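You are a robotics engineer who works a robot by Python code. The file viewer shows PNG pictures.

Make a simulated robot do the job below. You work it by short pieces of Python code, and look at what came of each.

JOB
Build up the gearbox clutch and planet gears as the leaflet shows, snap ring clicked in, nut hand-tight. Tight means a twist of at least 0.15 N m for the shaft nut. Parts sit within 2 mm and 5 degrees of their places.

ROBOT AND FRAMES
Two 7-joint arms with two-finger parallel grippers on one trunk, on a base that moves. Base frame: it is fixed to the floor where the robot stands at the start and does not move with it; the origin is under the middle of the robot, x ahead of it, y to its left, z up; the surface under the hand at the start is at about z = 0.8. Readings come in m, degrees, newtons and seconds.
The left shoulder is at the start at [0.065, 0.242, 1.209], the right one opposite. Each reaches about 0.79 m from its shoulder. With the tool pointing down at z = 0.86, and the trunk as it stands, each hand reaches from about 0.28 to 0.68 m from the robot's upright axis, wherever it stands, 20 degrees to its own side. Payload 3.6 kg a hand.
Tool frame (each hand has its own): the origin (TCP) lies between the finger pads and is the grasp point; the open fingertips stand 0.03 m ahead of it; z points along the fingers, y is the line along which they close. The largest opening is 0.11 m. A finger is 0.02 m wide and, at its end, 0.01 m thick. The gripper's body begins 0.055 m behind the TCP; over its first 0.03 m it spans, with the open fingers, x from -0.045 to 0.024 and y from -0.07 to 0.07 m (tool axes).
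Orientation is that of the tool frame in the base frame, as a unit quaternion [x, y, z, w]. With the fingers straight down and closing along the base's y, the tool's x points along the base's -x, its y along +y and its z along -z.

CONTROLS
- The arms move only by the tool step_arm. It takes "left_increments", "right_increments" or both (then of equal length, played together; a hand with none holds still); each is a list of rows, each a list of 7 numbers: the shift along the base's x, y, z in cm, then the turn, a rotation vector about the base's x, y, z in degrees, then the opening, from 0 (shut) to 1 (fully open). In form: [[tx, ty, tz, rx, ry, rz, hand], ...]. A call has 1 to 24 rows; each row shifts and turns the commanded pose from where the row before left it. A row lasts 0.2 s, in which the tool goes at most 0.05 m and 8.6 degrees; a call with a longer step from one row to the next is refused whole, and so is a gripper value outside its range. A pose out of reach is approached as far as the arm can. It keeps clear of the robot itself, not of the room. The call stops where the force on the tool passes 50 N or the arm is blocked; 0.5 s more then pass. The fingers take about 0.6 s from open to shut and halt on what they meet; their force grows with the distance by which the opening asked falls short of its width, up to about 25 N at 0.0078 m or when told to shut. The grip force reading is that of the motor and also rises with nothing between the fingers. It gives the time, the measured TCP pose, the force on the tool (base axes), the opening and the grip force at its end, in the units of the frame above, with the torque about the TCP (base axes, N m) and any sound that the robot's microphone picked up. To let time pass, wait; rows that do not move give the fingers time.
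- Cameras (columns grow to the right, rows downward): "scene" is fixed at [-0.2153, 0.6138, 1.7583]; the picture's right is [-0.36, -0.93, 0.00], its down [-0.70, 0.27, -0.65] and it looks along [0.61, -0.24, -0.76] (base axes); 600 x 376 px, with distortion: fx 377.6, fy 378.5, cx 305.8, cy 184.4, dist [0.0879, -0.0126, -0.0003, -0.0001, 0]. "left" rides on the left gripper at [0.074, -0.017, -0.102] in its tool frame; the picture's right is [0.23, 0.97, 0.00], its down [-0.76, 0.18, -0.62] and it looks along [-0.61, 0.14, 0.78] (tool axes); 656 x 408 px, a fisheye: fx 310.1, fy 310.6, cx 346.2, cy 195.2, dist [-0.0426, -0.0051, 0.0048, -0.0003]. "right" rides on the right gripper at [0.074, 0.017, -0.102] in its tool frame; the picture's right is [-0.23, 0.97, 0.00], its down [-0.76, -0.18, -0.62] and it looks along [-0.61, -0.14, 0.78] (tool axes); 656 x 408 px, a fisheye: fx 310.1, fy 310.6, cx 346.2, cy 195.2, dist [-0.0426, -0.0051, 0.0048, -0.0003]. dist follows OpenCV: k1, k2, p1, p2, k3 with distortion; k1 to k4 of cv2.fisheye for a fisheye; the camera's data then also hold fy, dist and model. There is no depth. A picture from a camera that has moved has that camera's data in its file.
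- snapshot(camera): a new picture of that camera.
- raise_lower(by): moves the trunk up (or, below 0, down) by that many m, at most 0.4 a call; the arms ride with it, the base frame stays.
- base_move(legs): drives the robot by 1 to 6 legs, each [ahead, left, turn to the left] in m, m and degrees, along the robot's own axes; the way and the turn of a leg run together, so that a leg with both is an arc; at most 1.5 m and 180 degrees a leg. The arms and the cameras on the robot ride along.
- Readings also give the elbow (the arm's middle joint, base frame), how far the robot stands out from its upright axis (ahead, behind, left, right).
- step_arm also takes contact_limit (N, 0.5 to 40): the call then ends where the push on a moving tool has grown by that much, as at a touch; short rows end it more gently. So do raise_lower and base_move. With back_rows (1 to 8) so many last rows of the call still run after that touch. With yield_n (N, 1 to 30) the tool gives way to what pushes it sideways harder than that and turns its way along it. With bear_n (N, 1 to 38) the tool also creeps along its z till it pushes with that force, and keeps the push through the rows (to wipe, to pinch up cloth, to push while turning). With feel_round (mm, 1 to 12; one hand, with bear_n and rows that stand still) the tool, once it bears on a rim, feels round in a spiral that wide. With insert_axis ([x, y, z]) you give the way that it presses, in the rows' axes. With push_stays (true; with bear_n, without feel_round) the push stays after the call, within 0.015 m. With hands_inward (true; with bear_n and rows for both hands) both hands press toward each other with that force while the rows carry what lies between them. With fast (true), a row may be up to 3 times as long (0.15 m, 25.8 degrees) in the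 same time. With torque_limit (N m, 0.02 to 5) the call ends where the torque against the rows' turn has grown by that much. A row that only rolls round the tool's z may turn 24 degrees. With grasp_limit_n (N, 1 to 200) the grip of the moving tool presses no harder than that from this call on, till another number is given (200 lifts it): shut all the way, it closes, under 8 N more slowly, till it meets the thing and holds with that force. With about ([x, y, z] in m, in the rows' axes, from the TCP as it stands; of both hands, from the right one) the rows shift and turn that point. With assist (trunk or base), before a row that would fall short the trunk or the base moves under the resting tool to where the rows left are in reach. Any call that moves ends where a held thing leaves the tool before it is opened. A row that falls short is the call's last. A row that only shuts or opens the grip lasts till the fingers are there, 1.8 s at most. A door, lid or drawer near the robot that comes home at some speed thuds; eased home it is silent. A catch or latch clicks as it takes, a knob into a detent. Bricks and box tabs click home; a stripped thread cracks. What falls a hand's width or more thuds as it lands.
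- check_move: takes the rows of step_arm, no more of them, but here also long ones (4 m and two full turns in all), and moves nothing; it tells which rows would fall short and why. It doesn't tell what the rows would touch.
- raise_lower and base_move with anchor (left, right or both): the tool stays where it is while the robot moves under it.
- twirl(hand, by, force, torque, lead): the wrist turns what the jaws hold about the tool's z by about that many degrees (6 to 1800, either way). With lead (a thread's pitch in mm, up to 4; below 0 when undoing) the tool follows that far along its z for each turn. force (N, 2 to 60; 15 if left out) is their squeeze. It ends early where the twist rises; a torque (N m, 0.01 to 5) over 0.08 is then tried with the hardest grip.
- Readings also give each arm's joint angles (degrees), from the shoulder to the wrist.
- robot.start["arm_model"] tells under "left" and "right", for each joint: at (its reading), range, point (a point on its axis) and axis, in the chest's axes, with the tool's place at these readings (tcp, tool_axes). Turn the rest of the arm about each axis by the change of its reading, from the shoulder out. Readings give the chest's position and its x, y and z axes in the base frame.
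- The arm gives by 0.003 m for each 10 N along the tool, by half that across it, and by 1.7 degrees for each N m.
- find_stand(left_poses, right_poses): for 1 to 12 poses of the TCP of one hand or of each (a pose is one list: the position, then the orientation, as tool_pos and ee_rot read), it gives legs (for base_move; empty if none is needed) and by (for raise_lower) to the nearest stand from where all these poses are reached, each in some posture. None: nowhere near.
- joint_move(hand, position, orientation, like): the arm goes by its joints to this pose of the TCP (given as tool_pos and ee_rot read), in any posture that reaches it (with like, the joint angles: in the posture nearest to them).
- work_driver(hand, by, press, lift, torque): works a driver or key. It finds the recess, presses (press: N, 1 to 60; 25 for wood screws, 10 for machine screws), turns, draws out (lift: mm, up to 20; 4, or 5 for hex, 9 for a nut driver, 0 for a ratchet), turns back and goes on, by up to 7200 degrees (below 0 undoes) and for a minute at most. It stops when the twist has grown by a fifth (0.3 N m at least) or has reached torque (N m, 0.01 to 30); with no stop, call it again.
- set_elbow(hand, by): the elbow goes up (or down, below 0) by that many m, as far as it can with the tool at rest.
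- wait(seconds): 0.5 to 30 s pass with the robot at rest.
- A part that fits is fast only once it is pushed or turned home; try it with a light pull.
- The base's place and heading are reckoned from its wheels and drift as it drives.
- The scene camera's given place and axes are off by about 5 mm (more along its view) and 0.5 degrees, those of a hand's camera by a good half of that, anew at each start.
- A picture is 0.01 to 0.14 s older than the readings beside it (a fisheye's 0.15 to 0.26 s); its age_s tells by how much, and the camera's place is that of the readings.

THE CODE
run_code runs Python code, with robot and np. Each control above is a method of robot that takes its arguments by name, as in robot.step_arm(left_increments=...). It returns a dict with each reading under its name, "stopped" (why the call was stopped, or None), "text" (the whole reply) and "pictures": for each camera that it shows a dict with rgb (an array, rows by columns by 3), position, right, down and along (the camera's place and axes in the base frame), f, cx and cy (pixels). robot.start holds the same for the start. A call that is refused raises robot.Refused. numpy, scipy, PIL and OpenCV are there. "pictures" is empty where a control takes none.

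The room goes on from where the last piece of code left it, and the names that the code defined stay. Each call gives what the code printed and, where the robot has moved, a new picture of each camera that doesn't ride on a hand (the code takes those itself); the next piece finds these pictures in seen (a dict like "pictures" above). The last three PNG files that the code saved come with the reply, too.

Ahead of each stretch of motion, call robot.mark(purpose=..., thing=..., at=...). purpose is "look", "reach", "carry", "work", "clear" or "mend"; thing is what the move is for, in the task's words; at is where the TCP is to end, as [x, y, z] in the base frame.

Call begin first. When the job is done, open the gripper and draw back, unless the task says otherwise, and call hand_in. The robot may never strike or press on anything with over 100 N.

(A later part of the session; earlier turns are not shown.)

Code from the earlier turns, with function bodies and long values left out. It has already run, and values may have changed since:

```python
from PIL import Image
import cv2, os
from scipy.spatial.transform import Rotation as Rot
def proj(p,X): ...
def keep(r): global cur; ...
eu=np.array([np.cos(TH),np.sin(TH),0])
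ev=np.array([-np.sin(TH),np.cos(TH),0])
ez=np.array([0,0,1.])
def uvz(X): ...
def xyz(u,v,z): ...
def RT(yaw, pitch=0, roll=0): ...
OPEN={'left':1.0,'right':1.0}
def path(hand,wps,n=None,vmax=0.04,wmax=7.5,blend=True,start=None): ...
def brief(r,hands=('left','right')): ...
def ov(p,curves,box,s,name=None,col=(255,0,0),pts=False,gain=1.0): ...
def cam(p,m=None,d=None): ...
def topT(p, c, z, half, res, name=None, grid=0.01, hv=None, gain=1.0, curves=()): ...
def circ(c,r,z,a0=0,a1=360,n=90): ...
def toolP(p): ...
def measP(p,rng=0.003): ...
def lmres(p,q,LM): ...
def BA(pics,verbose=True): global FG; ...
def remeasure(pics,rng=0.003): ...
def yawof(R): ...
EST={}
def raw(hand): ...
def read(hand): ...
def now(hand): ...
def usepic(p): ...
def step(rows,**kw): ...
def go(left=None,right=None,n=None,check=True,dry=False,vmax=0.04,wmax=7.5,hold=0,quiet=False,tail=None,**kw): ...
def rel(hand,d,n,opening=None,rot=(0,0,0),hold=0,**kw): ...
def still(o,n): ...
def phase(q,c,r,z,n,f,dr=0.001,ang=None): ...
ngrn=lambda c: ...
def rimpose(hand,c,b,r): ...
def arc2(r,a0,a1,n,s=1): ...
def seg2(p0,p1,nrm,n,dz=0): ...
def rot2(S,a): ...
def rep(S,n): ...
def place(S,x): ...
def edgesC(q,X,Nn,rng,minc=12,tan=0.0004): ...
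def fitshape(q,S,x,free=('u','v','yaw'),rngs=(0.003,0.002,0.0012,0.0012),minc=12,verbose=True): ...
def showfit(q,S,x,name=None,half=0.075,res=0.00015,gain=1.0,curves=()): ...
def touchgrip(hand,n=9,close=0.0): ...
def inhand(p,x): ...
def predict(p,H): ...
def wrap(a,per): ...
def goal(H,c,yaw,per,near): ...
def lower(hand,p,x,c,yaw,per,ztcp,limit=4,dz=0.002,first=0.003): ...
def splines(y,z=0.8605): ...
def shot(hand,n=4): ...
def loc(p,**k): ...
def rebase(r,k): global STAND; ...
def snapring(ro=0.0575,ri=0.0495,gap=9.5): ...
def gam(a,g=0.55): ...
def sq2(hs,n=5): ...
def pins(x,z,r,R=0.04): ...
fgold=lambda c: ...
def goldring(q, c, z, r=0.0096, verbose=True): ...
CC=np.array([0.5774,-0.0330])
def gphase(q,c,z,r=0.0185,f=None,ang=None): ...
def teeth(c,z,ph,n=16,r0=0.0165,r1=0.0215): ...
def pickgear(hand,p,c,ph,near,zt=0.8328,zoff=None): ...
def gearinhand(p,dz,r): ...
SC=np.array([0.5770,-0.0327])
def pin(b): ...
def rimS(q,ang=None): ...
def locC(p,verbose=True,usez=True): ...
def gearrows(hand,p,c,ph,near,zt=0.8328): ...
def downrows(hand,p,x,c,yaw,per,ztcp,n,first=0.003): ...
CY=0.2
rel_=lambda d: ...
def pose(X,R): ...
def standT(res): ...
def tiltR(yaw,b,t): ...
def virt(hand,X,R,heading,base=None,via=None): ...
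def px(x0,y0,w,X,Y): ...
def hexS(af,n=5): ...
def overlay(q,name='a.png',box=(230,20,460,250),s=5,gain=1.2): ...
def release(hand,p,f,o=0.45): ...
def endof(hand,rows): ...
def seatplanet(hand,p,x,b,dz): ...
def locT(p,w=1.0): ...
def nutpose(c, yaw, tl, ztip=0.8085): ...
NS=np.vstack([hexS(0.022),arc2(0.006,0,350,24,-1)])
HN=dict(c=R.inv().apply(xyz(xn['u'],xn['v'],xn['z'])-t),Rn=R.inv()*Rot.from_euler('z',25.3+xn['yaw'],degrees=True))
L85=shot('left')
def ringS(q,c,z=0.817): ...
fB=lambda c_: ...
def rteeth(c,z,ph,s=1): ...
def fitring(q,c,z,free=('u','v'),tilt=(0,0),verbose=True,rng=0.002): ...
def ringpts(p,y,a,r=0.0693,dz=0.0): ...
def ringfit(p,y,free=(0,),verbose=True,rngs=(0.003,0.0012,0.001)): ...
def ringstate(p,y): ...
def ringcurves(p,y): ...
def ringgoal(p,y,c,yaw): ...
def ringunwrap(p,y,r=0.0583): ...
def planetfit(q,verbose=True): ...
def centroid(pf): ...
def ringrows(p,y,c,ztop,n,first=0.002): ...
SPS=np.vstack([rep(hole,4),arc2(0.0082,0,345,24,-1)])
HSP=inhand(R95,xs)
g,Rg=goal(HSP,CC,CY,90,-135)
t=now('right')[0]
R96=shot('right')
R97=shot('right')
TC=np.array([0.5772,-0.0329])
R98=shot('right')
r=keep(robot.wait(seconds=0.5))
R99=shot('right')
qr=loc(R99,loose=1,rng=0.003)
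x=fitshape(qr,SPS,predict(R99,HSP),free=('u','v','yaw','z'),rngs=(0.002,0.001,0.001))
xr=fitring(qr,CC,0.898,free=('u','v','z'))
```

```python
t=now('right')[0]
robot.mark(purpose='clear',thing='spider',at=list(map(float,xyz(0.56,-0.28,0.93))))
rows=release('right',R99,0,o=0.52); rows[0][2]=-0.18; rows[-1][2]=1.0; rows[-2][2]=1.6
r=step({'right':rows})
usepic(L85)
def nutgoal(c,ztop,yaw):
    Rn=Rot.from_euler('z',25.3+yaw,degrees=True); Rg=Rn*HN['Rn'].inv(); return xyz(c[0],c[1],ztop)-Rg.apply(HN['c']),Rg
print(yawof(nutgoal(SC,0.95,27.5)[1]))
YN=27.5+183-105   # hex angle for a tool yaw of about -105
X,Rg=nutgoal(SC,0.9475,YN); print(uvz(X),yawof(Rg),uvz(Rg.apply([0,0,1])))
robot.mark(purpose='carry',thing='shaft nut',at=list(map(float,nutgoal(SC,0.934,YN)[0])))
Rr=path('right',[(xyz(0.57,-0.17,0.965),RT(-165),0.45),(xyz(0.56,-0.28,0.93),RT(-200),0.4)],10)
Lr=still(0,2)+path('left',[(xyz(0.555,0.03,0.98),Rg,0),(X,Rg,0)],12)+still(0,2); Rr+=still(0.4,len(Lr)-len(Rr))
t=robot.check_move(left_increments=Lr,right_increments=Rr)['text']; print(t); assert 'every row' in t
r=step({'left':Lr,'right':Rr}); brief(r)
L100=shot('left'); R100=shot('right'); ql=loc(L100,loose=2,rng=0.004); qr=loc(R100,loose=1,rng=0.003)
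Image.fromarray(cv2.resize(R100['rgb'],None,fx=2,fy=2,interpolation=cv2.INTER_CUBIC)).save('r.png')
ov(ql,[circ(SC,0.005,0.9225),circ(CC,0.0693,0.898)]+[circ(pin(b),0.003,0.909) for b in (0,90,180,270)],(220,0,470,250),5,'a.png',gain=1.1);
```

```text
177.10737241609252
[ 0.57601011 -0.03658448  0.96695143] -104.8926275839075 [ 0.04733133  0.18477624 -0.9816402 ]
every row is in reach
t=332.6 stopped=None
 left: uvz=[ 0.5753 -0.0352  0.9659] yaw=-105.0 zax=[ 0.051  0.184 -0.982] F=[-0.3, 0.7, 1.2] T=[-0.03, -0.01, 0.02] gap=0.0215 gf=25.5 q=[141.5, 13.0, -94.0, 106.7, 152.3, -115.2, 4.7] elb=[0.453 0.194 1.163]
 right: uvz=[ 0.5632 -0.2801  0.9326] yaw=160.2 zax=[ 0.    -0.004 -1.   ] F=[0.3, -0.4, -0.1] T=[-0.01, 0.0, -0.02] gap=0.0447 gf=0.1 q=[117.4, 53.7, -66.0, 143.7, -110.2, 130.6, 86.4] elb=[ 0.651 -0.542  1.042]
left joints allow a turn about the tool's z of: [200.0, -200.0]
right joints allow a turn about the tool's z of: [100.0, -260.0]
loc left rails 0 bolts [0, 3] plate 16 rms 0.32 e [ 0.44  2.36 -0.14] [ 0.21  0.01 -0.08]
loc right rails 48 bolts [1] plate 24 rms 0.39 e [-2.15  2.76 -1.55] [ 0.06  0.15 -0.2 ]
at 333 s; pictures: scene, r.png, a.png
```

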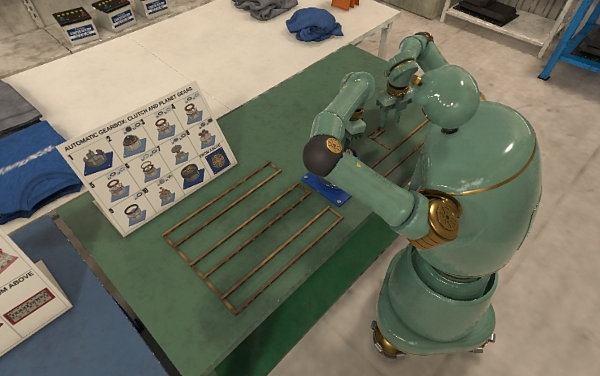

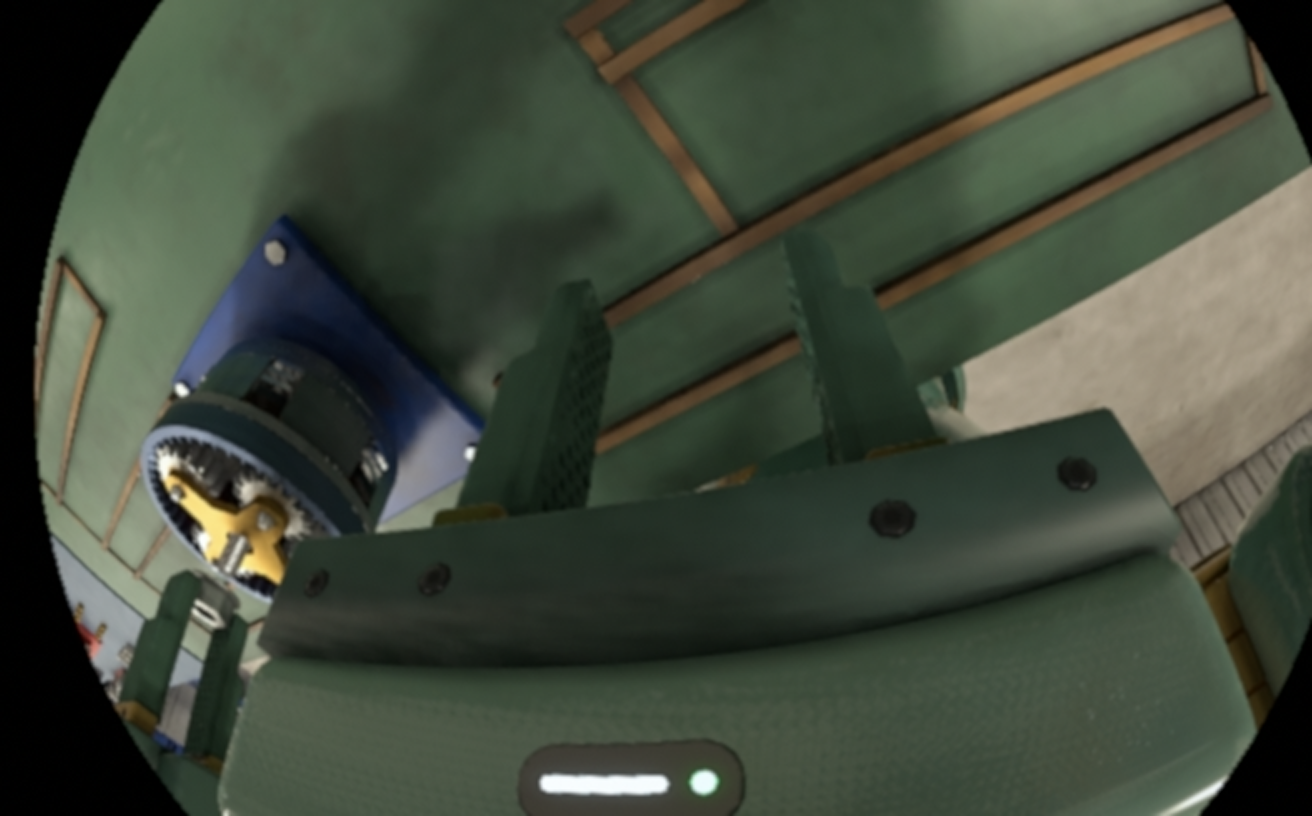

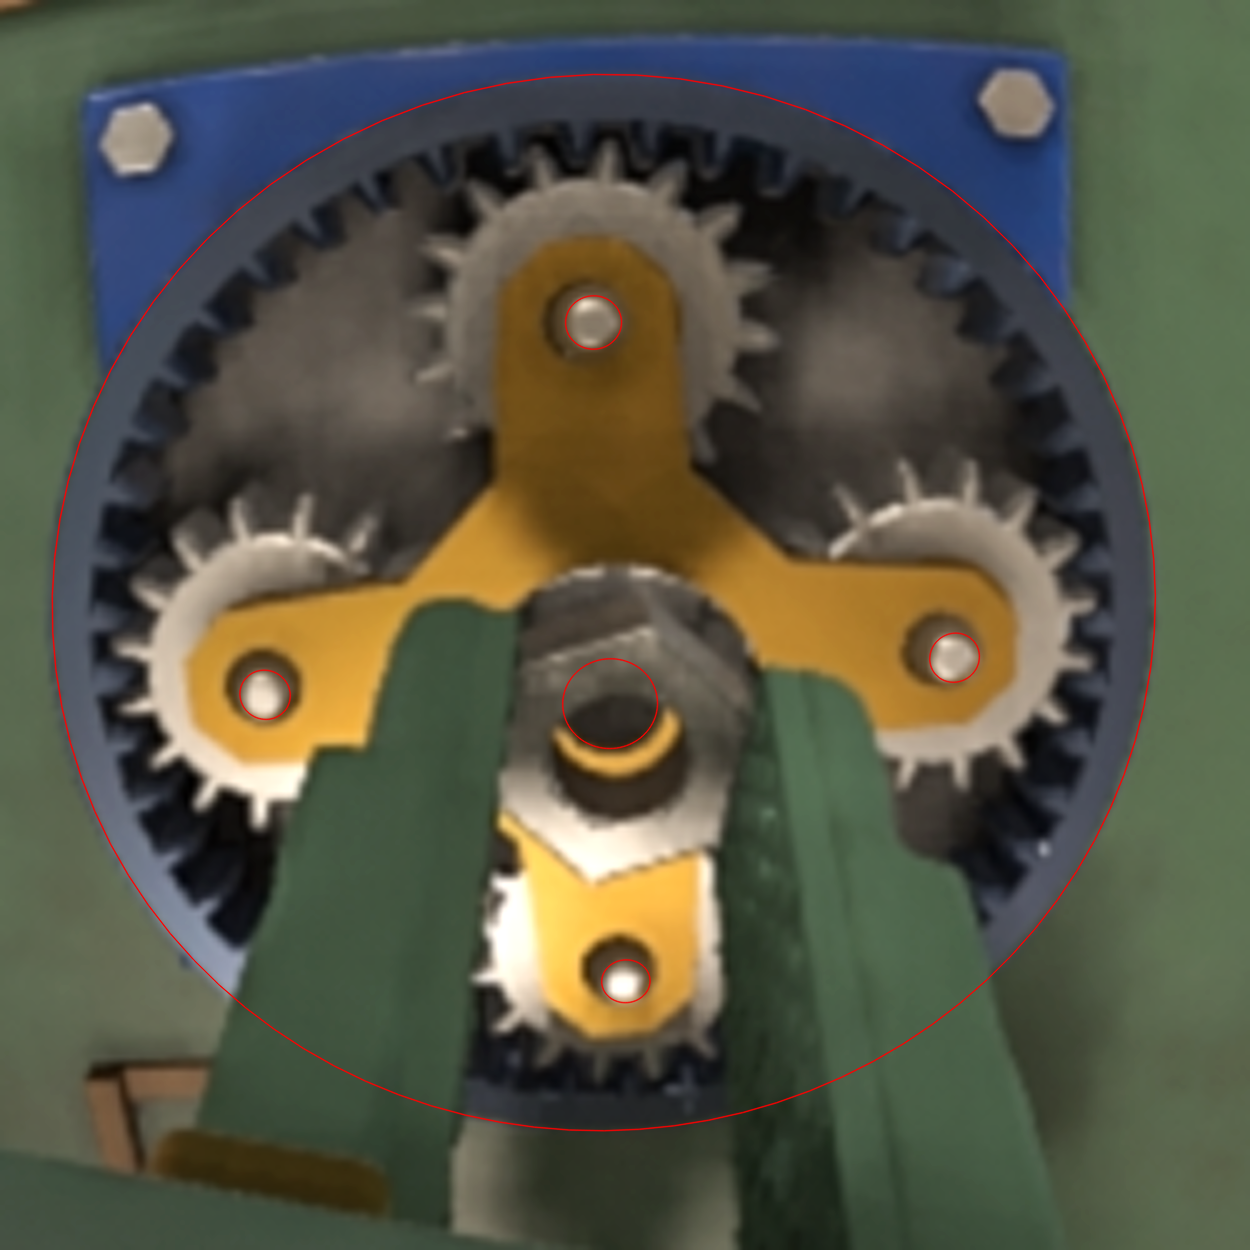

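```python
def side(q,c=None,zc=0.905,hw=0.08,hh=0.055,res=0.00014,name=None,gain=1.3,curves=(),zs=()):
    c=SC if c is None else c; C=xyz(c[0],c[1],zc); d=C-q['position']; d[2]=0; d/=np.linalg.norm(d); rt=np.cross(d,ez)
    xs=np.arange(-hw,hw,res); zz=np.arange(hh,-hh,-res); X=C+xs[None,:,None]*rt+zz[:,None,None]*ez
    uv=proj(q,X).astype(np.float32); a=np.clip(cv2.remap(q['rgbf'].astype(np.float32),uv[...,0],uv[...,1],cv2.INTER_CUBIC)*gain,0,255).astype(np.uint8).copy()
    for z in np.arange(np.ceil((zc-hh)/0.005),np.floor((zc+hh)/0.005)+1)*0.005:
        r_=int((zc+hh-z)/res); cv2.line(a,(0,r_),(10,r_),(255,255,0),1); cv2.putText(a,f'{z:.3f}',(12,r_+4),0,0.4,(255,255,0),1)
    o=q['position']
    for K in curves:
        K=np.asarray(K); K=o+(K-o)*(((C-o)@d)/((K-o)@d))[:,None]; P=np.round(np.c_[((K-C)@rt+hw)/res,(zc+hh-K[:,2])/res]*16).astype(np.int32); cv2.polylines(a,[P],False,(255,0,0),1,cv2.LINE_AA,4)
    if name: Image.fromarray(a).save(name)
    return a
def nutstate(p):
    t,R=toolP(p); c=uvz(t+R.apply(HN['c'])); M=(R*HN['Rn']).as_matrix(); n=uvz(M[:,2])
    return dict(u=c[0],v=c[1],z=c[2],yaw=np.degrees(np.arctan2(M[:,0]@ev,M[:,0]@eu)),a=-n[0]/n[2],b=-n[1]/n[2])
x0=nutstate(L100); print(x0); xn=fitshape(ql,NS,x0,free=('u','v','yaw'),rngs=(0.0015,0.001,0.001))
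xsp=fitshape(ql,SPS[:48],dict(u=0.5772,v=-0.033,z=0.9035,yaw=0.1),free=('u','v','yaw','z'),rngs=(0.0015,0.001,0.001)); xr=fitring(ql,CC,0.898,free=('u','v','z'))
side(qr,zc=0.905,name='a.png',gain=1.5,curves=[circ(SC,0.005,0.9225),circ([xn['u'],xn['v']],0.006,xn['z']),circ(CC,0.0693,0.898),circ(CC,0.0689,0.883,200,360)]);
```

```text
{'u': np.float64(0.577317949540587), 'v': np.float64(-0.030003672365783517), 'z': np.float64(0.9471611833569681), 'yaw': np.float64(105.387522743037), 'a': np.float64(0.0005624065374738646), 'b': np.float64(0.003400587013982581)}
{'a': 0.0006, 'b': 0.0034, 's': 1.0, 'yaw': 104.9756, 'u': 0.5772, 'v': -0.0299, 'z': 0.9472} 42 / 54 mad px 0.44
{'a': 0.0, 'b': 0.0, 's': 1.0, 'yaw': 0.4931, 'u': 0.5764, 'v': -0.0335, 'z': 0.904} 38 / 48 mad px 0.35
{'a': 0.0, 'b': 0.0, 's': 1.0, 'yaw': 0.0, 'u': 0.5771, 'v': -0.0328, 'z': 0.8981} 122 / 180 mad px 0.25
at 333 s; pictures: a.png
```

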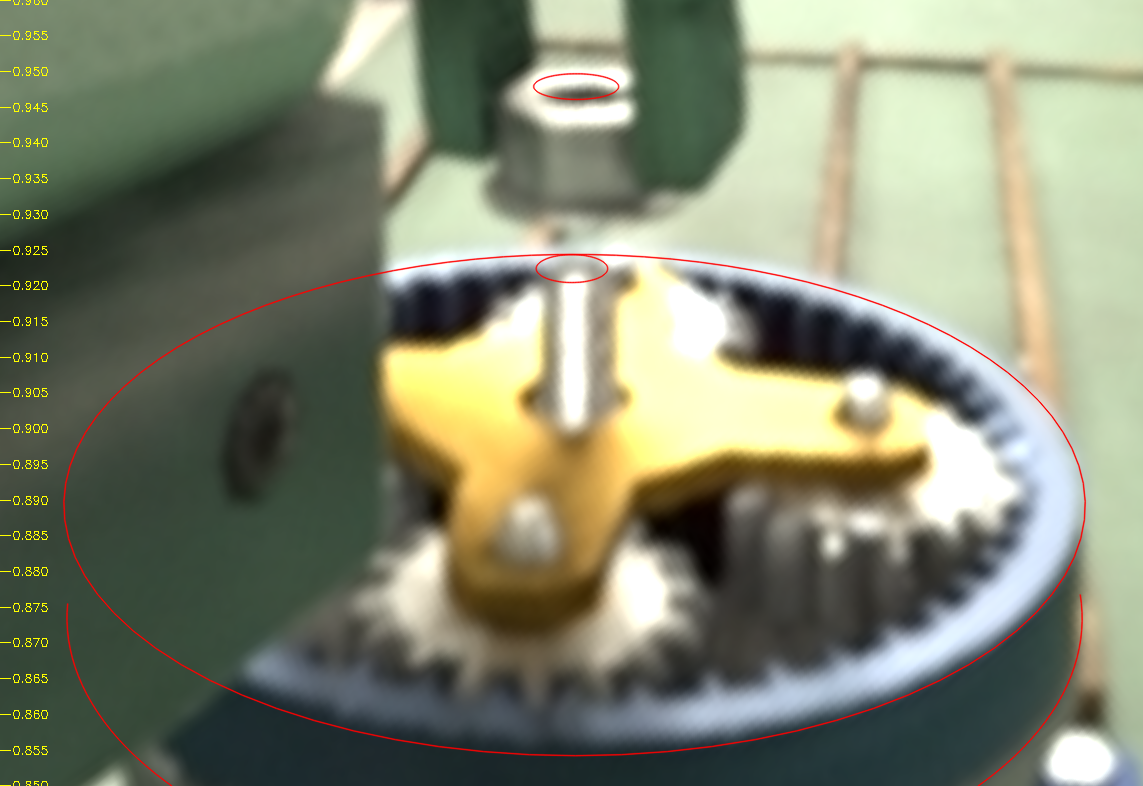

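```python
def nutrows(p,x,c,ztop,n,first=0.001):
    usepic(p); t,R=now('left'); x0=nutstate(p); X,Rg=nutgoal(np.array(c)-[x['u']-x0['u'],x['v']-x0['v']],ztop,x0['yaw']); dr=np.degrees((Rg*R.inv()).as_rotvec()); print('corr',(uvz(X-t)*1e3).round(2),dr.round(2))
    return [list(np.r_[(X-t)[:2]*100,-first*100,dr,0])]+[[0,0,-(t[2]-first-X[2])/n*100,0,0,0,0]]*n
r=step({'left':nutrows(L100,xn,SC,0.9385,2,first=0.002)+still(0,2)}); brief(r,['left'])
def nutlook():
    p=shot('left'); ql=loc(p,loose=1,rng=0.003); xr=fitring(ql,CC,0.898,free=('u','v','z')); p['d'][:3]-=xyz(xr['u']-0.5771,xr['v']+0.0329,xr['z']-0.898); ql=cam(p)
    xn=fitshape(ql,NS,nutstate(p),free=('u','v','yaw'),rngs=(0.0015,0.001,0.001)); pr=shot('right'); pr['d']=R100['d']; pr['tcp']=R100['tcp']; pr['quat']=R100['quat']
    ov(ql,[circ(SC,0.005,0.9225)]+[circ(pin(b),0.003,0.909) for b in (0,90,180,270)],(260,80,430,230),6,'a.png',gain=1.3)
    side(cam(pr),zc=0.922,hw=0.04,hh=0.03,res=0.00008,name='b.png',gain=1.3,curves=[circ(SC,0.005,0.9225),circ([xn['u'],xn['v']],0.006,xn['z'])])
    return p,pr,xn
L101,R101,xn=nutlook()
```

```text
corr [-0.15 -2.72 -8.65] [-0.19 -0.05  0.  ]
t=333.7 stopped=None
 left: uvz=[ 0.5777 -0.0388  0.9577] yaw=-105.0 zax=[ 0.052  0.186 -0.981] F=[-0.8, -0.1, -0.7] T=[0.02, -0.01, -0.03] gap=0.0215 gf=25.1 q=[140.6, 12.6, -94.2, 107.4, 151.0, -114.3, 5.2] elb=[0.456 0.193 1.162]
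left joints allow a turn about the tool's z of: [210.0, -200.0]
loc left rails 0 bolts [0, 3] plate 12 rms 0.26 e [-0.11  1.17  0.15] [0.15 0.04 0.03]
{'a': 0.0, 'b': 0.0, 's': 1.0, 'yaw': 0.0, 'u': 0.5769, 'v': -0.0327, 'z': 0.8986} 118 / 180 mad px 0.24
{'a': 0.0002, 'b': 0.003, 's': 1.0, 'yaw': 105.7427, 'u': 0.5775, 'v': -0.0321, 'z': 0.938} 41 / 54 mad px 0.39
at 334 s; pictures: scene, a.png, b.png
```

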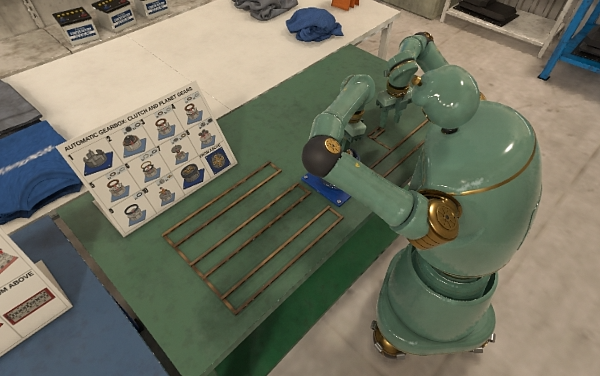

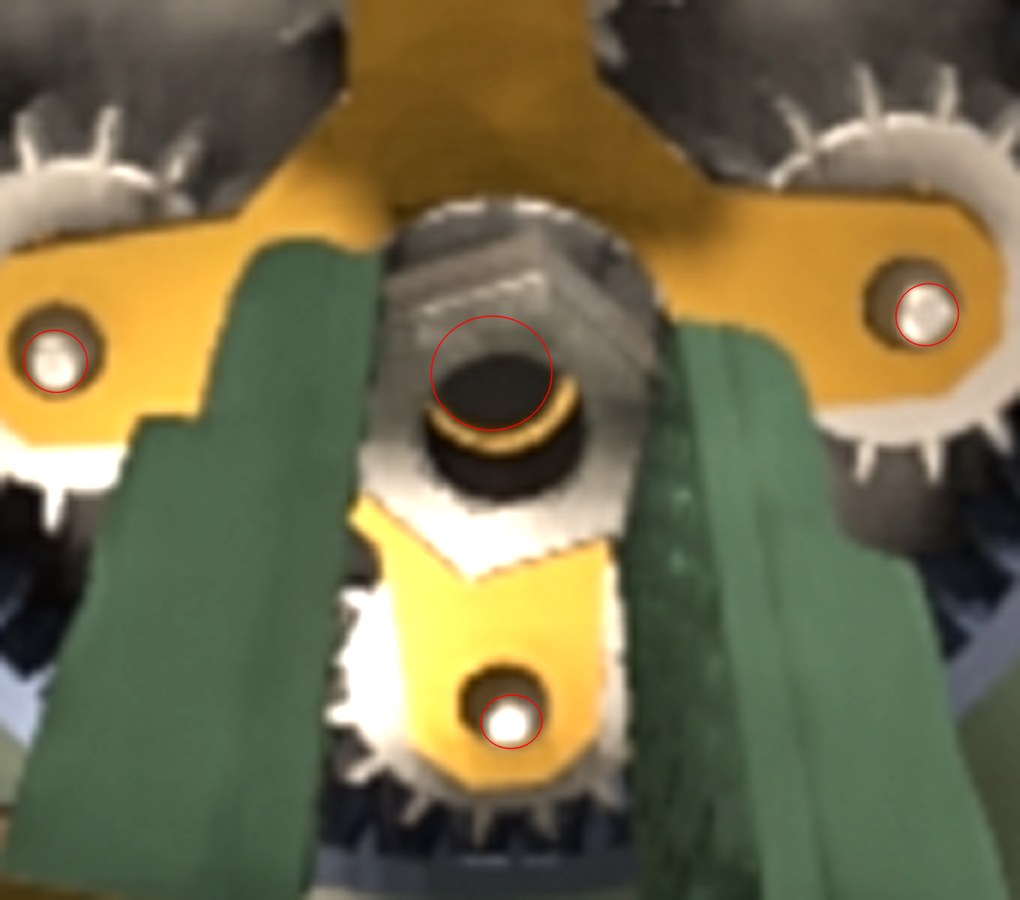

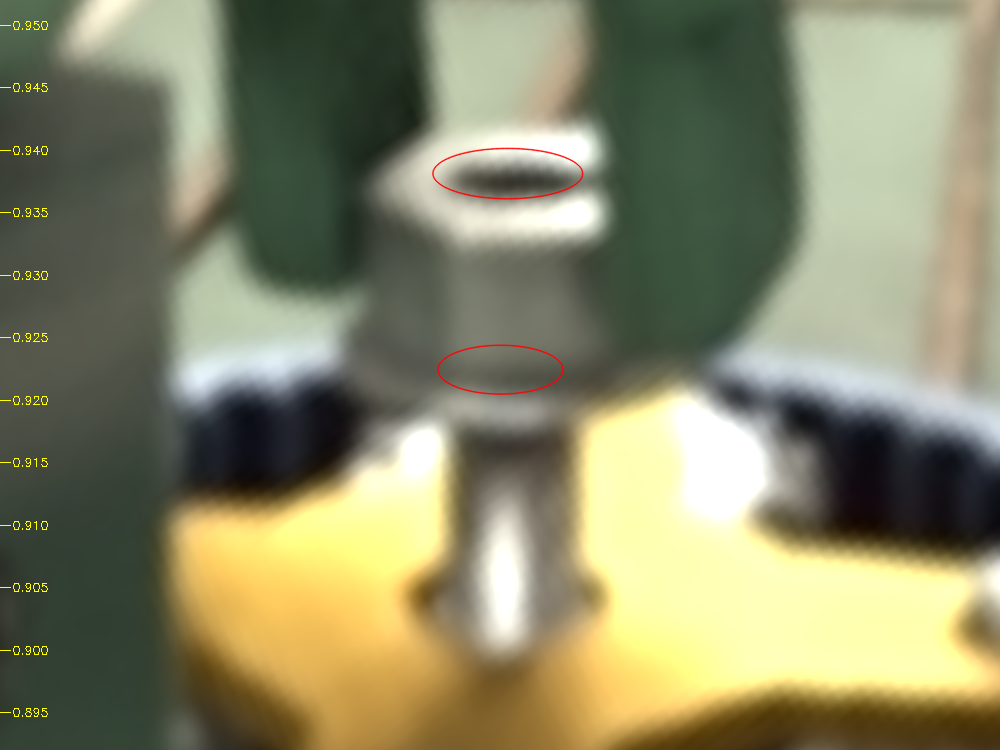

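```python
r=step({'left':nutrows(L101,xn,[0.5771,-0.0327],0.9245,13,first=0.0003)},contact_limit=4); brief(r,['left'])
r=keep(robot.wait(seconds=0.5)); brief(r,['left'])
L102,R102,xn=nutlook()
```

```text
corr [ -0.39  -0.57 -13.5 ] [-0.16 -0.06  0.  ]
t=337.1 stopped=stopped in row 14 (left hand): the force on the tool changed by as much as was asked; the commanded pose now lies on the row's line, as far along as the tool got
 left: uvz=[ 0.5773 -0.0391  0.9457] yaw=-105.1 zax=[ 0.052  0.173 -0.984] F=[3.5, 0.2, -1.0] T=[0.09, 0.01, -0.04] gap=0.0215 gf=25.2 q=[138.9, 12.8, -94.4, 108.5, 148.7, -112.9, 5.4] elb=[0.46  0.197 1.152]
left joints allow a turn about the tool's z of: [210.0, -200.0]
stopped in row 14 (left hand): the force on the tool changed by as much as was asked; the commanded pose now lies on the row's line, as far along as the tool got
t=337.6 stopped=None
 left: uvz=[ 0.5773 -0.0391  0.9457] yaw=-105.1 zax=[ 0.052  0.173 -0.984] F=[2.9, 1.0, -0.5] T=[0.09, -0.06, 0.01] gap=0.0215 gf=24.8 q=[138.9, 12.8, -94.4, 108.5, 148.7, -112.9, 5.4] elb=[0.46  0.197 1.152]
loc left rails 0 bolts [0, 3] plate 10 rms 0.37 e [-1.59  2.63  0.42] [0.2  0.07 0.09]
{'a': 0.0, 'b': 0.0, 's': 1.0, 'yaw': 0.0, 'u': 0.5767, 'v': -0.0327, 'z': 0.8986} 113 / 180 mad px 0.2
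{'a': 0.0024, 'b': -0.0083, 's': 1.0, 'yaw': 110.1387, 'u': 0.5774, 'v': -0.0328, 'z': 0.9261} 41 / 54 mad px 0.43
at 338 s; pictures: scene, a.png, b.png
```

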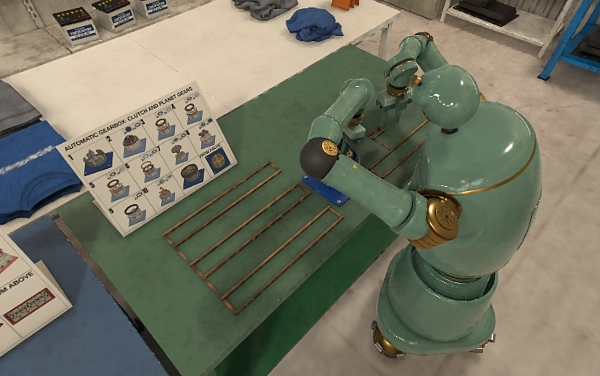

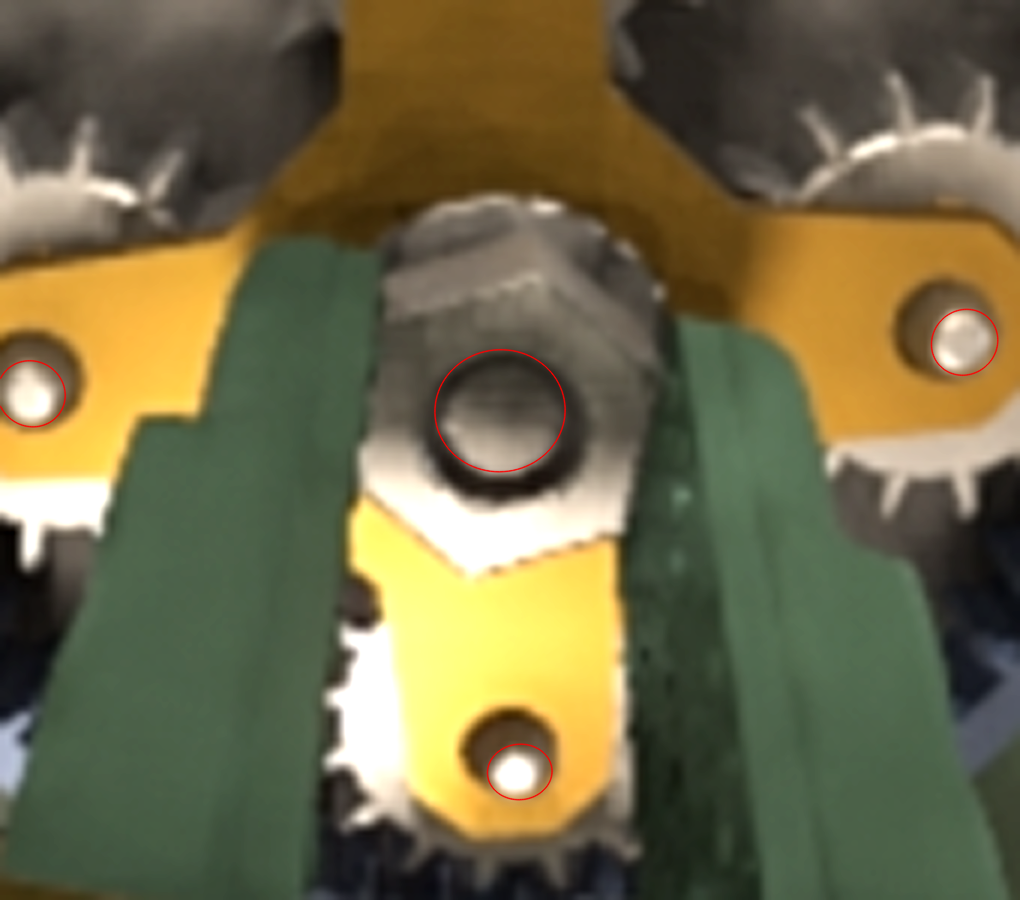

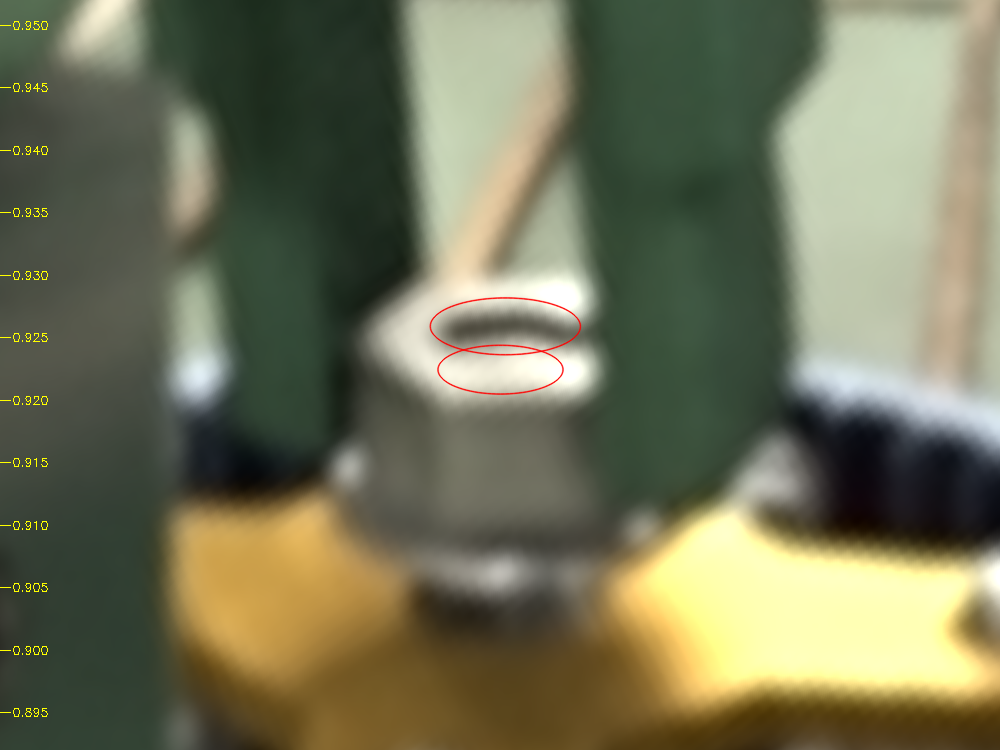

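```python
usepic(L102); t,R=now('left'); yv=yawof(R)
robot.mark(purpose='work',thing='shaft nut',at=list(map(float,xyz(0.5771,-0.0328,0.944))))
r=step({'left':[[0.03,0.01,0,0,0,0,0.29]]})
r=go(left=[(xyz(0.5771,-0.0328,0.9445),RT(yv),0.29)],wmax=4,hold=2)
def nutlook2(ztop=None,names=('a.png','b.png')):
    p=shot('left'); ql=loc(p,loose=1,rng=0.003); xr=fitring(ql,CC,0.898,free=('u','v','z')); p['d'][:3]-=xyz(xr['u']-0.5771,xr['v']+0.0329,xr['z']-0.898); ql=cam(p)
    pr=shot('right'); pr['d']=R100['d']; pr['tcp']=R100['tcp']; pr['quat']=R100['quat']
    t,R=toolP(p); print('tool',uvz(t).round(4),round(yawof(R),1),uvz(R.apply([0,0,1])).round(3))
    topT(ql,SC,ztop,0.03,0.00007,names[0],gain=1.3,curves=[circ(SC,0.005,0.9225),circ(SC,0.006,ztop)])
    side(cam(pr),zc=0.917,hw=0.04,hh=0.03,res=0.00008,name=names[1],gain=1.3,curves=[circ(SC,0.006,ztop)])
    return p,pr
L103,R103=nutlook2(0.925)
```

```text
t=339.4 stopped=None
 left: uvz=[ 0.5761 -0.0339  0.9456] yaw=-105.2 zax=[-0.004  0.    -1.   ] F=[-0.3, -0.9, 0.0] T=[0.02, 0.0, 0.02] gap=0.0322 gf=0.1 q=[133.5, 18.6, -90.2, 108.7, 148.6, -109.4, 0.4] elb=[0.454 0.228 1.124]
left joints allow a turn about the tool's z of: [210.0, -210.0]
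loc left rails 0 bolts [] plate 8 rms 0.34 e [-1.32  0.31  0.42] [0.05 0.18 0.03]
{'a': 0.0, 'b': 0.0, 's': 1.0, 'yaw': 0.0, 'u': 0.5769, 'v': -0.0337, 'z': 0.8987} 111 / 157 mad px 0.17
tool [ 0.5757 -0.0319  0.9445] -105.0 [-0.004  0.001 -1.   ]
at 339 s; pictures: scene, a.png, b.png
```

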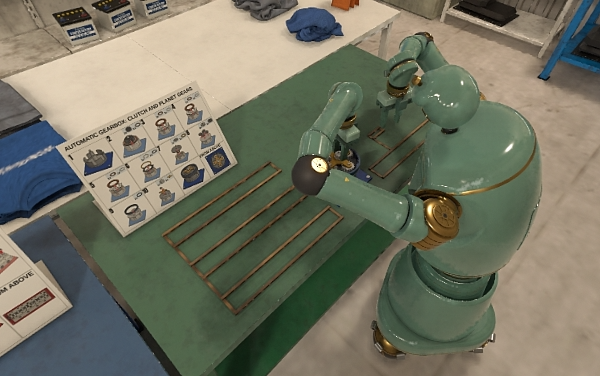

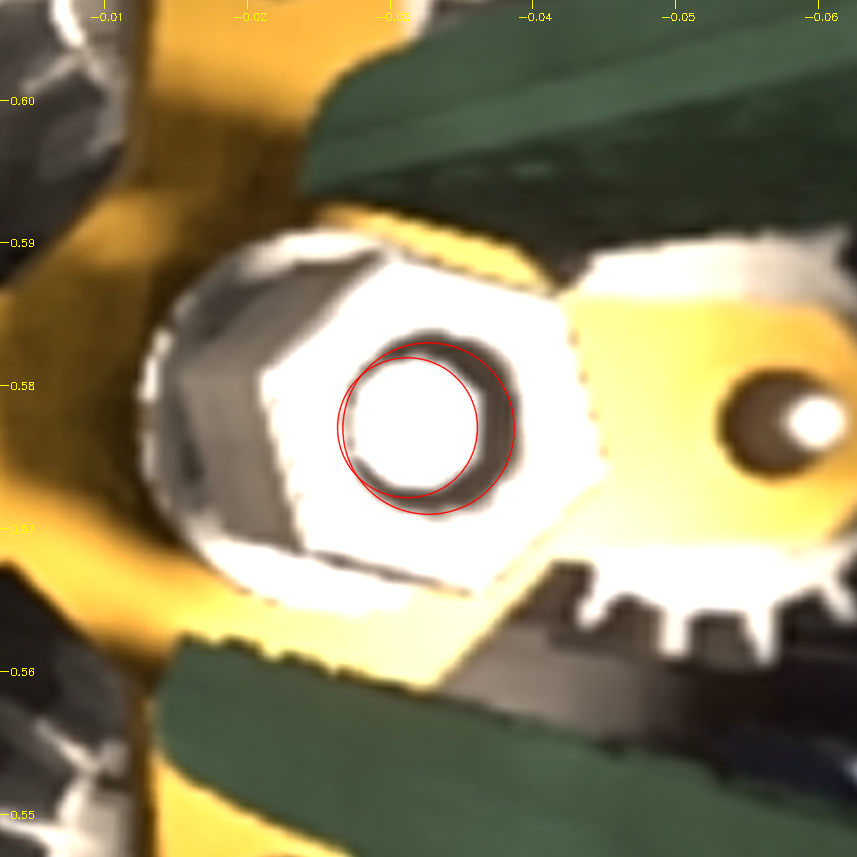

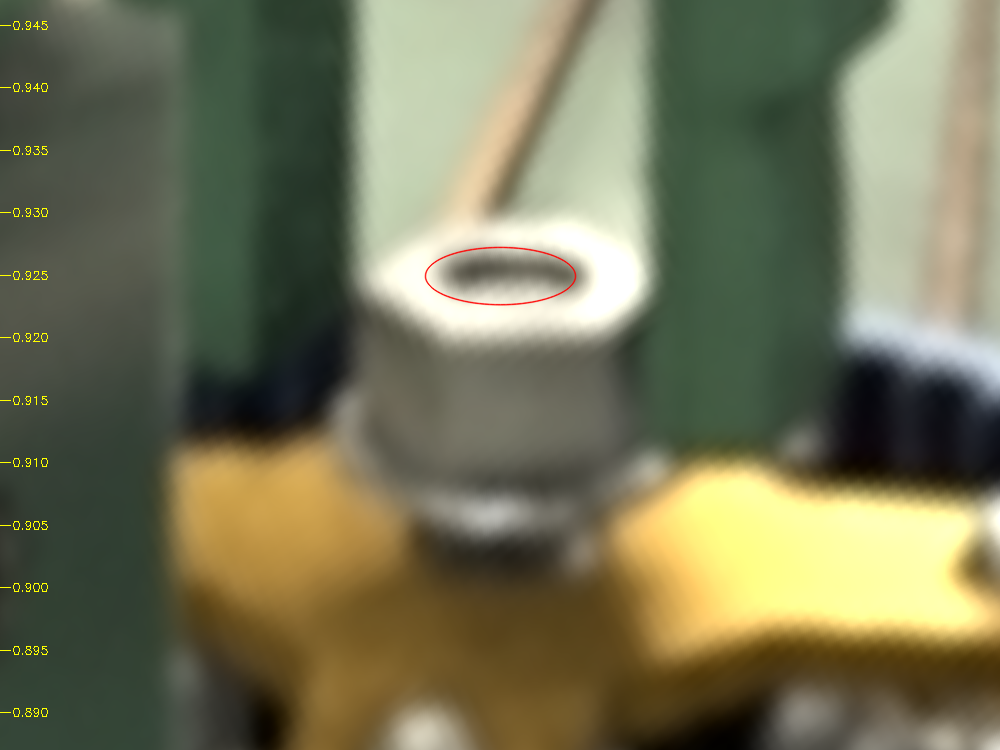

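```python
usepic(L103); t,R=now('left')
r=go(left=[(xyz(0.5773,-0.0329,0.9437),RT(-105.0),0.27)],n=1,hold=1)
r=keep(robot.twirl(hand='left',by=360,force=15,lead=1.75)); EST.pop('left',None); OPEN['left']=r['left_finger_gap']/0.11; brief(r,['left'])
keep(robot.wait(seconds=0.5))
L104,R104=nutlook2(0.9232)
```

```text
t=340.3 stopped=None
 left: uvz=[ 0.5779 -0.0352  0.9435] yaw=-105.2 zax=[-0.001 -0.003 -1.   ] F=[0.0, 0.3, 0.2] T=[0.02, -0.01, 0.04] gap=0.0291 gf=0.2 q=[133.2, 18.5, -90.1, 108.6, 148.1, -109.1, 0.3] elb=[0.456 0.226 1.125]
left joints allow a turn about the tool's z of: [210.0, -210.0]
t=357.7 stopped=None
 left: uvz=[ 0.5789 -0.0353  0.9424] yaw=74.7 zax=[ 0.003  0.003 -1.   ] F=[0.7, 0.2, 1.2] T=[-0.04, 0.0, 0.0] gap=0.0346 gf=0.1 q=[111.4, 14.1, -66.7, 108.9, 157.7, -146.5, -149.6] elb=[0.489 0.217 1.022]
fingers rolled: 360.0
strokes: 3
loc left rails 0 bolts [] plate 7 rms 0.62 e [-1.42  0.36  0.8 ] [-0.02  0.15 -0.03]
{'a': 0.0, 'b': 0.0, 's': 1.0, 'yaw': 0.0, 'u': 0.5776, 'v': -0.0331, 'z': 0.8984} 103 / 154 mad px 0.2
tool [ 0.577  -0.0347  0.9429] 74.6 [ 0.     0.003 -1.   ]
at 358 s; pictures: scene, a.png, b.png
```

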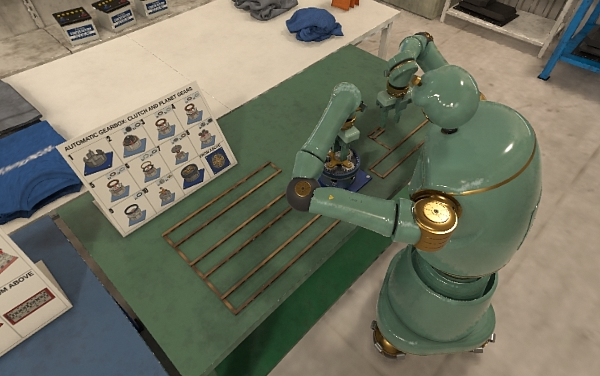

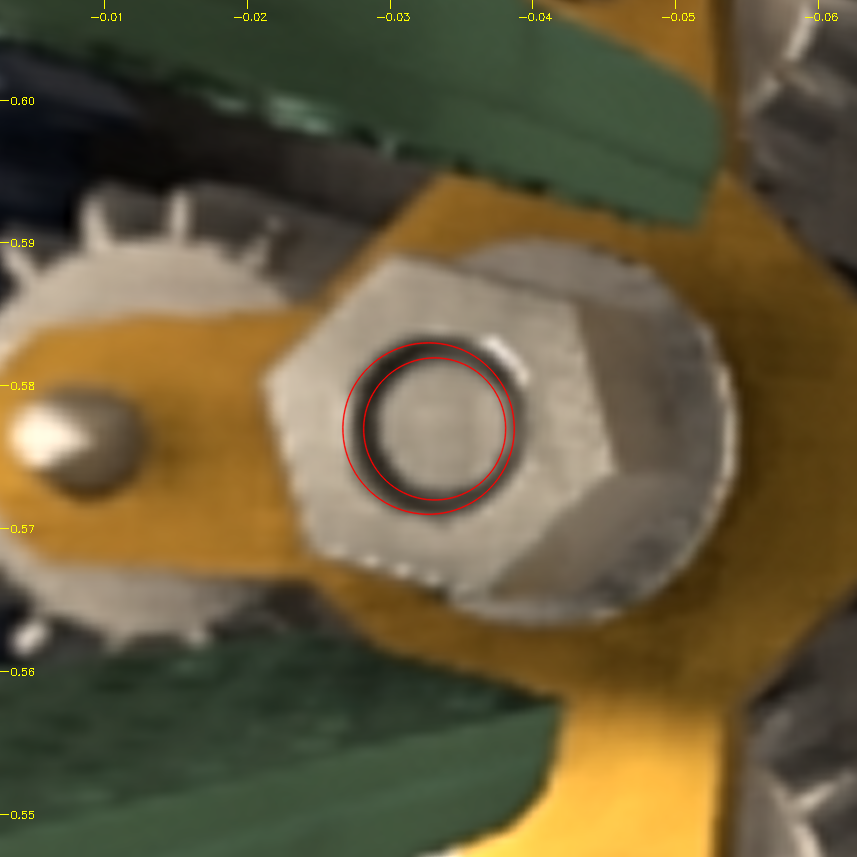

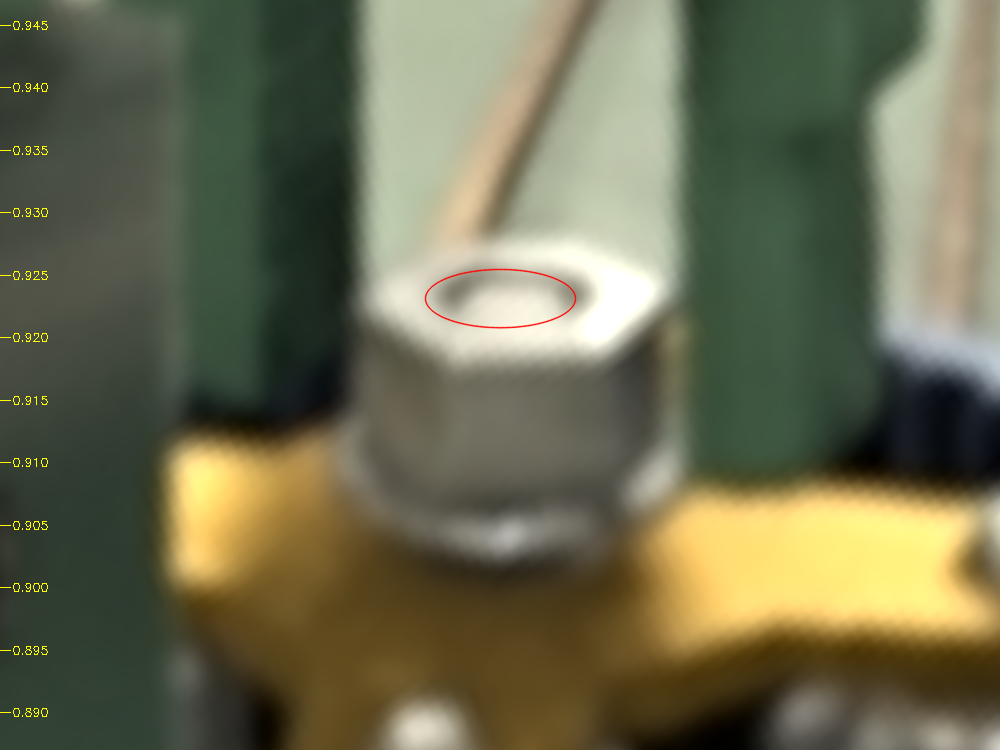

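```python
r=step({'left':[list(np.r_[ev[:2]*0.08,-0.05,0,0,0,0.28])]})
r=keep(robot.twirl(hand='left',by=1500,force=15,lead=1.85,torque=0.3)); EST.pop('left',None); OPEN['left']=r['left_finger_gap']/0.11; brief(r,['left']); print(r['text'])
keep(robot.wait(seconds=0.5))
L105,R105=nutlook2(0.9175)
```

```text
t=420.5 stopped=None
 left: uvz=[ 0.5791 -0.0341  0.9393] yaw=63.0 zax=[ 0.003 -0.003 -1.   ] F=[-0.4, -0.6, -0.6] T=[-0.02, 0.02, 0.04] gap=0.0345 gf=0.0 q=[110.1, 14.4, -66.4, 109.3, 156.6, -146.2, -161.7] elb=[0.489 0.218 1.016]
fingers rolled: 1090.0
strokes: 7
time: 420.5
left_tool_pos: [0.5381, 0.2166, 0.9393]
left_ee_rot: [-0.697, 0.718, -0.002, 0.001]
left_contact_force: [-0.4, -0.6, -0.6]
left_mean force: [0.45, -0.81, -0.71]
left_wrist_torque: [-0.02, 0.02, 0.04]
left_finger_gap: 0.0345
left_finger_force: 0.0
left_joint angles: [110.1, 14.4, -66.4, 109.3, 156.6, -146.2, -161.7]
left_elbow: [0.3485, 0.4063, 1.0157]
right_tool_pos: [0.6289, -0.0124, 0.9325]
right_ee_rot: [0.999, 0.048, 0.001, 0.002]
right_contact_force: [0.0, -0.1, -0.2]
right_mean force: [0.41, 0.07, 0.09]
right_wrist_torque: [0.0, -0.03, -0.02]
right_finger_gap: 0.0447
right_finger_force: 0.1
right_joint angles: [117.2, 53.7, -66.2, 143.7, -110.4, 130.4, 86.4]
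right_elbow: [0.8186, -0.2147, 1.0432]
trunk travel left (down, up): [-0.126, 0.637]
robot x, y, heading: [0.2415, -0.1211, 44.8]
stands out: [0.522, 0.316, 0.356, 0.548]
chest position: [0.3256, -0.0338, 1.0113]
chest axes: [[0.6628, 0.6649, -0.3445], [-0.7082, 0.706, 0.0001], [0.2433, 0.2439, 0.9388]]
fingers rolled: 1090.0
strokes: 7
loc left rails 0 bolts [1] plate 7 rms 0.51 e [-1.97  1.03  0.85] [0.04 0.11 0.03]
{'a': 0.0, 'b': 0.0, 's': 1.0, 'yaw': 0.0, 'u': 0.5773, 'v': -0.032, 'z': 0.8987} 95 / 158 mad px 0.19
tool [ 0.5769 -0.0341  0.9394] 63.0 [ 0.001 -0.002 -1.   ]
at 421 s; pictures: scene, a.png, b.png
```

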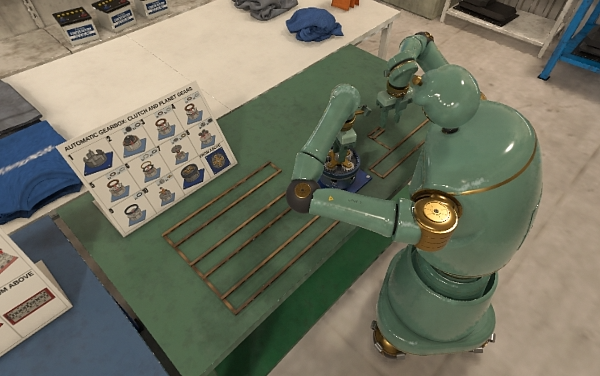

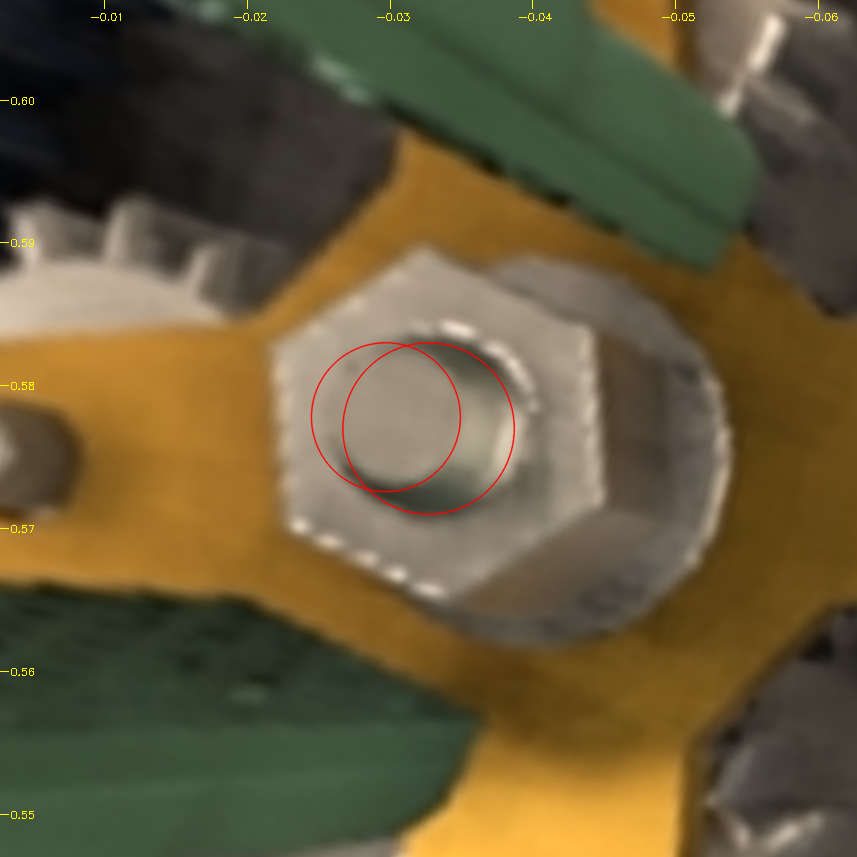

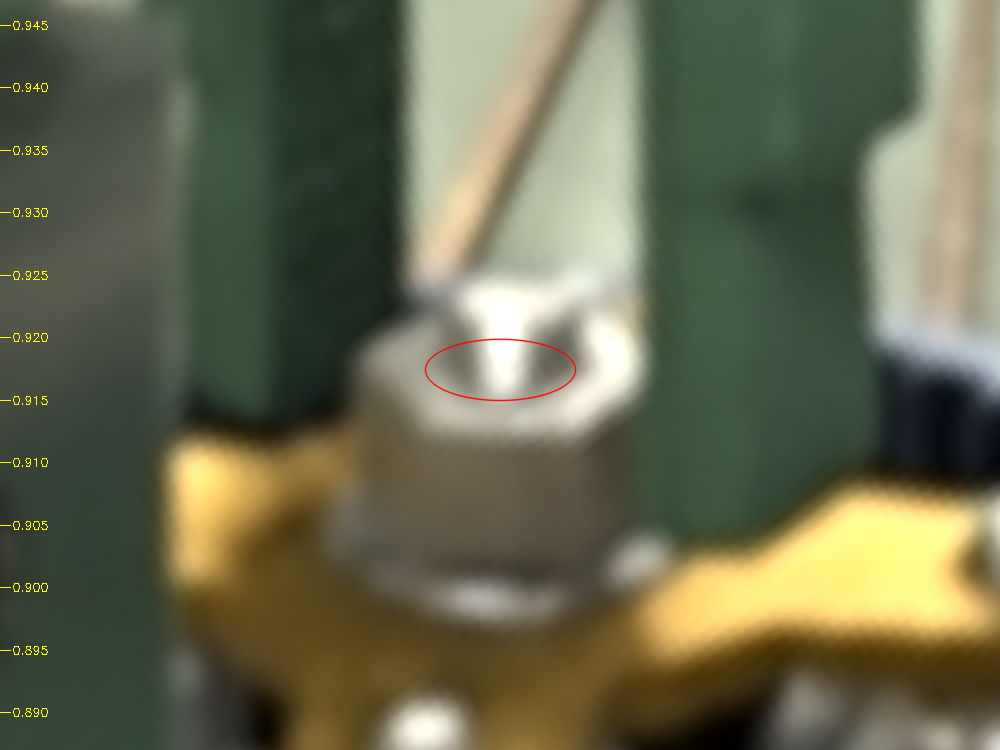

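```python
print({k:v for k,v in r.items() if k not in ('text','pictures') and not k.startswith(('left_','right_','chest'))})
# nut height from the side camera: track the flange's front edge
prof=[]
for pr in (R103,R104,R105):
    a=side(cam(pr),zc=0.91,hw=0.02,hh=0.02,res=0.00005,gain=1.8); prof.append(a)
Image.fromarray(np.hstack(prof)).save('a.png')
for p,z in ((L103,0.925),(L104,0.9232),(L105,0.9178)):
    q=cam(p); best=None
    for y0 in range(0,60,10):
        x=fitshape(q,hexS(0.022),dict(u=0.5771,v=-0.033,z=z,yaw=y0),free=('u','v','yaw','z'),rngs=(0.002,0.001,0.001),verbose=False)
        X,N=place(hexS(0.022),x); i,uv,nn=edgesC(q,X,N,0.001,12); e=np.median(np.abs(((proj(q,X[i])-uv)*nn).sum(1))) if len(i)>12 else 9
        if best is None or e<best[0]: best=(e,x,len(i))
    print(round(best[0],2),best[2],{k:round(v,4) for k,v in best[1].items()})
```

```text
{'stopped': None, 'time': 420.5, 'trunk travel left (down, up)': [-0.126, 0.637], 'robot x, y, heading': [0.2415, -0.1211, 44.8], 'stands out': [0.522, 0.316, 0.356, 0.548], 'fingers rolled': 1090.0, 'strokes': 7}
0.2 30 {'a': 0.0, 'b': 0.0, 's': 1.0, 'yaw': 45.0382, 'u': 0.5768, 'v': -0.034, 'z': 0.9231}
0.16 30 {'a': 0.0, 'b': 0.0, 's': 1.0, 'yaw': -15.5479, 'u': 0.5773, 'v': -0.0314, 'z': 0.9204}
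0.12 30 {'a': 0.0, 'b': 0.0, 's': 1.0, 'yaw': 33.8287, 'u': 0.5773, 'v': -0.0322, 'z': 0.9161}
at 421 s; pictures: none, as the robot has not moved
```

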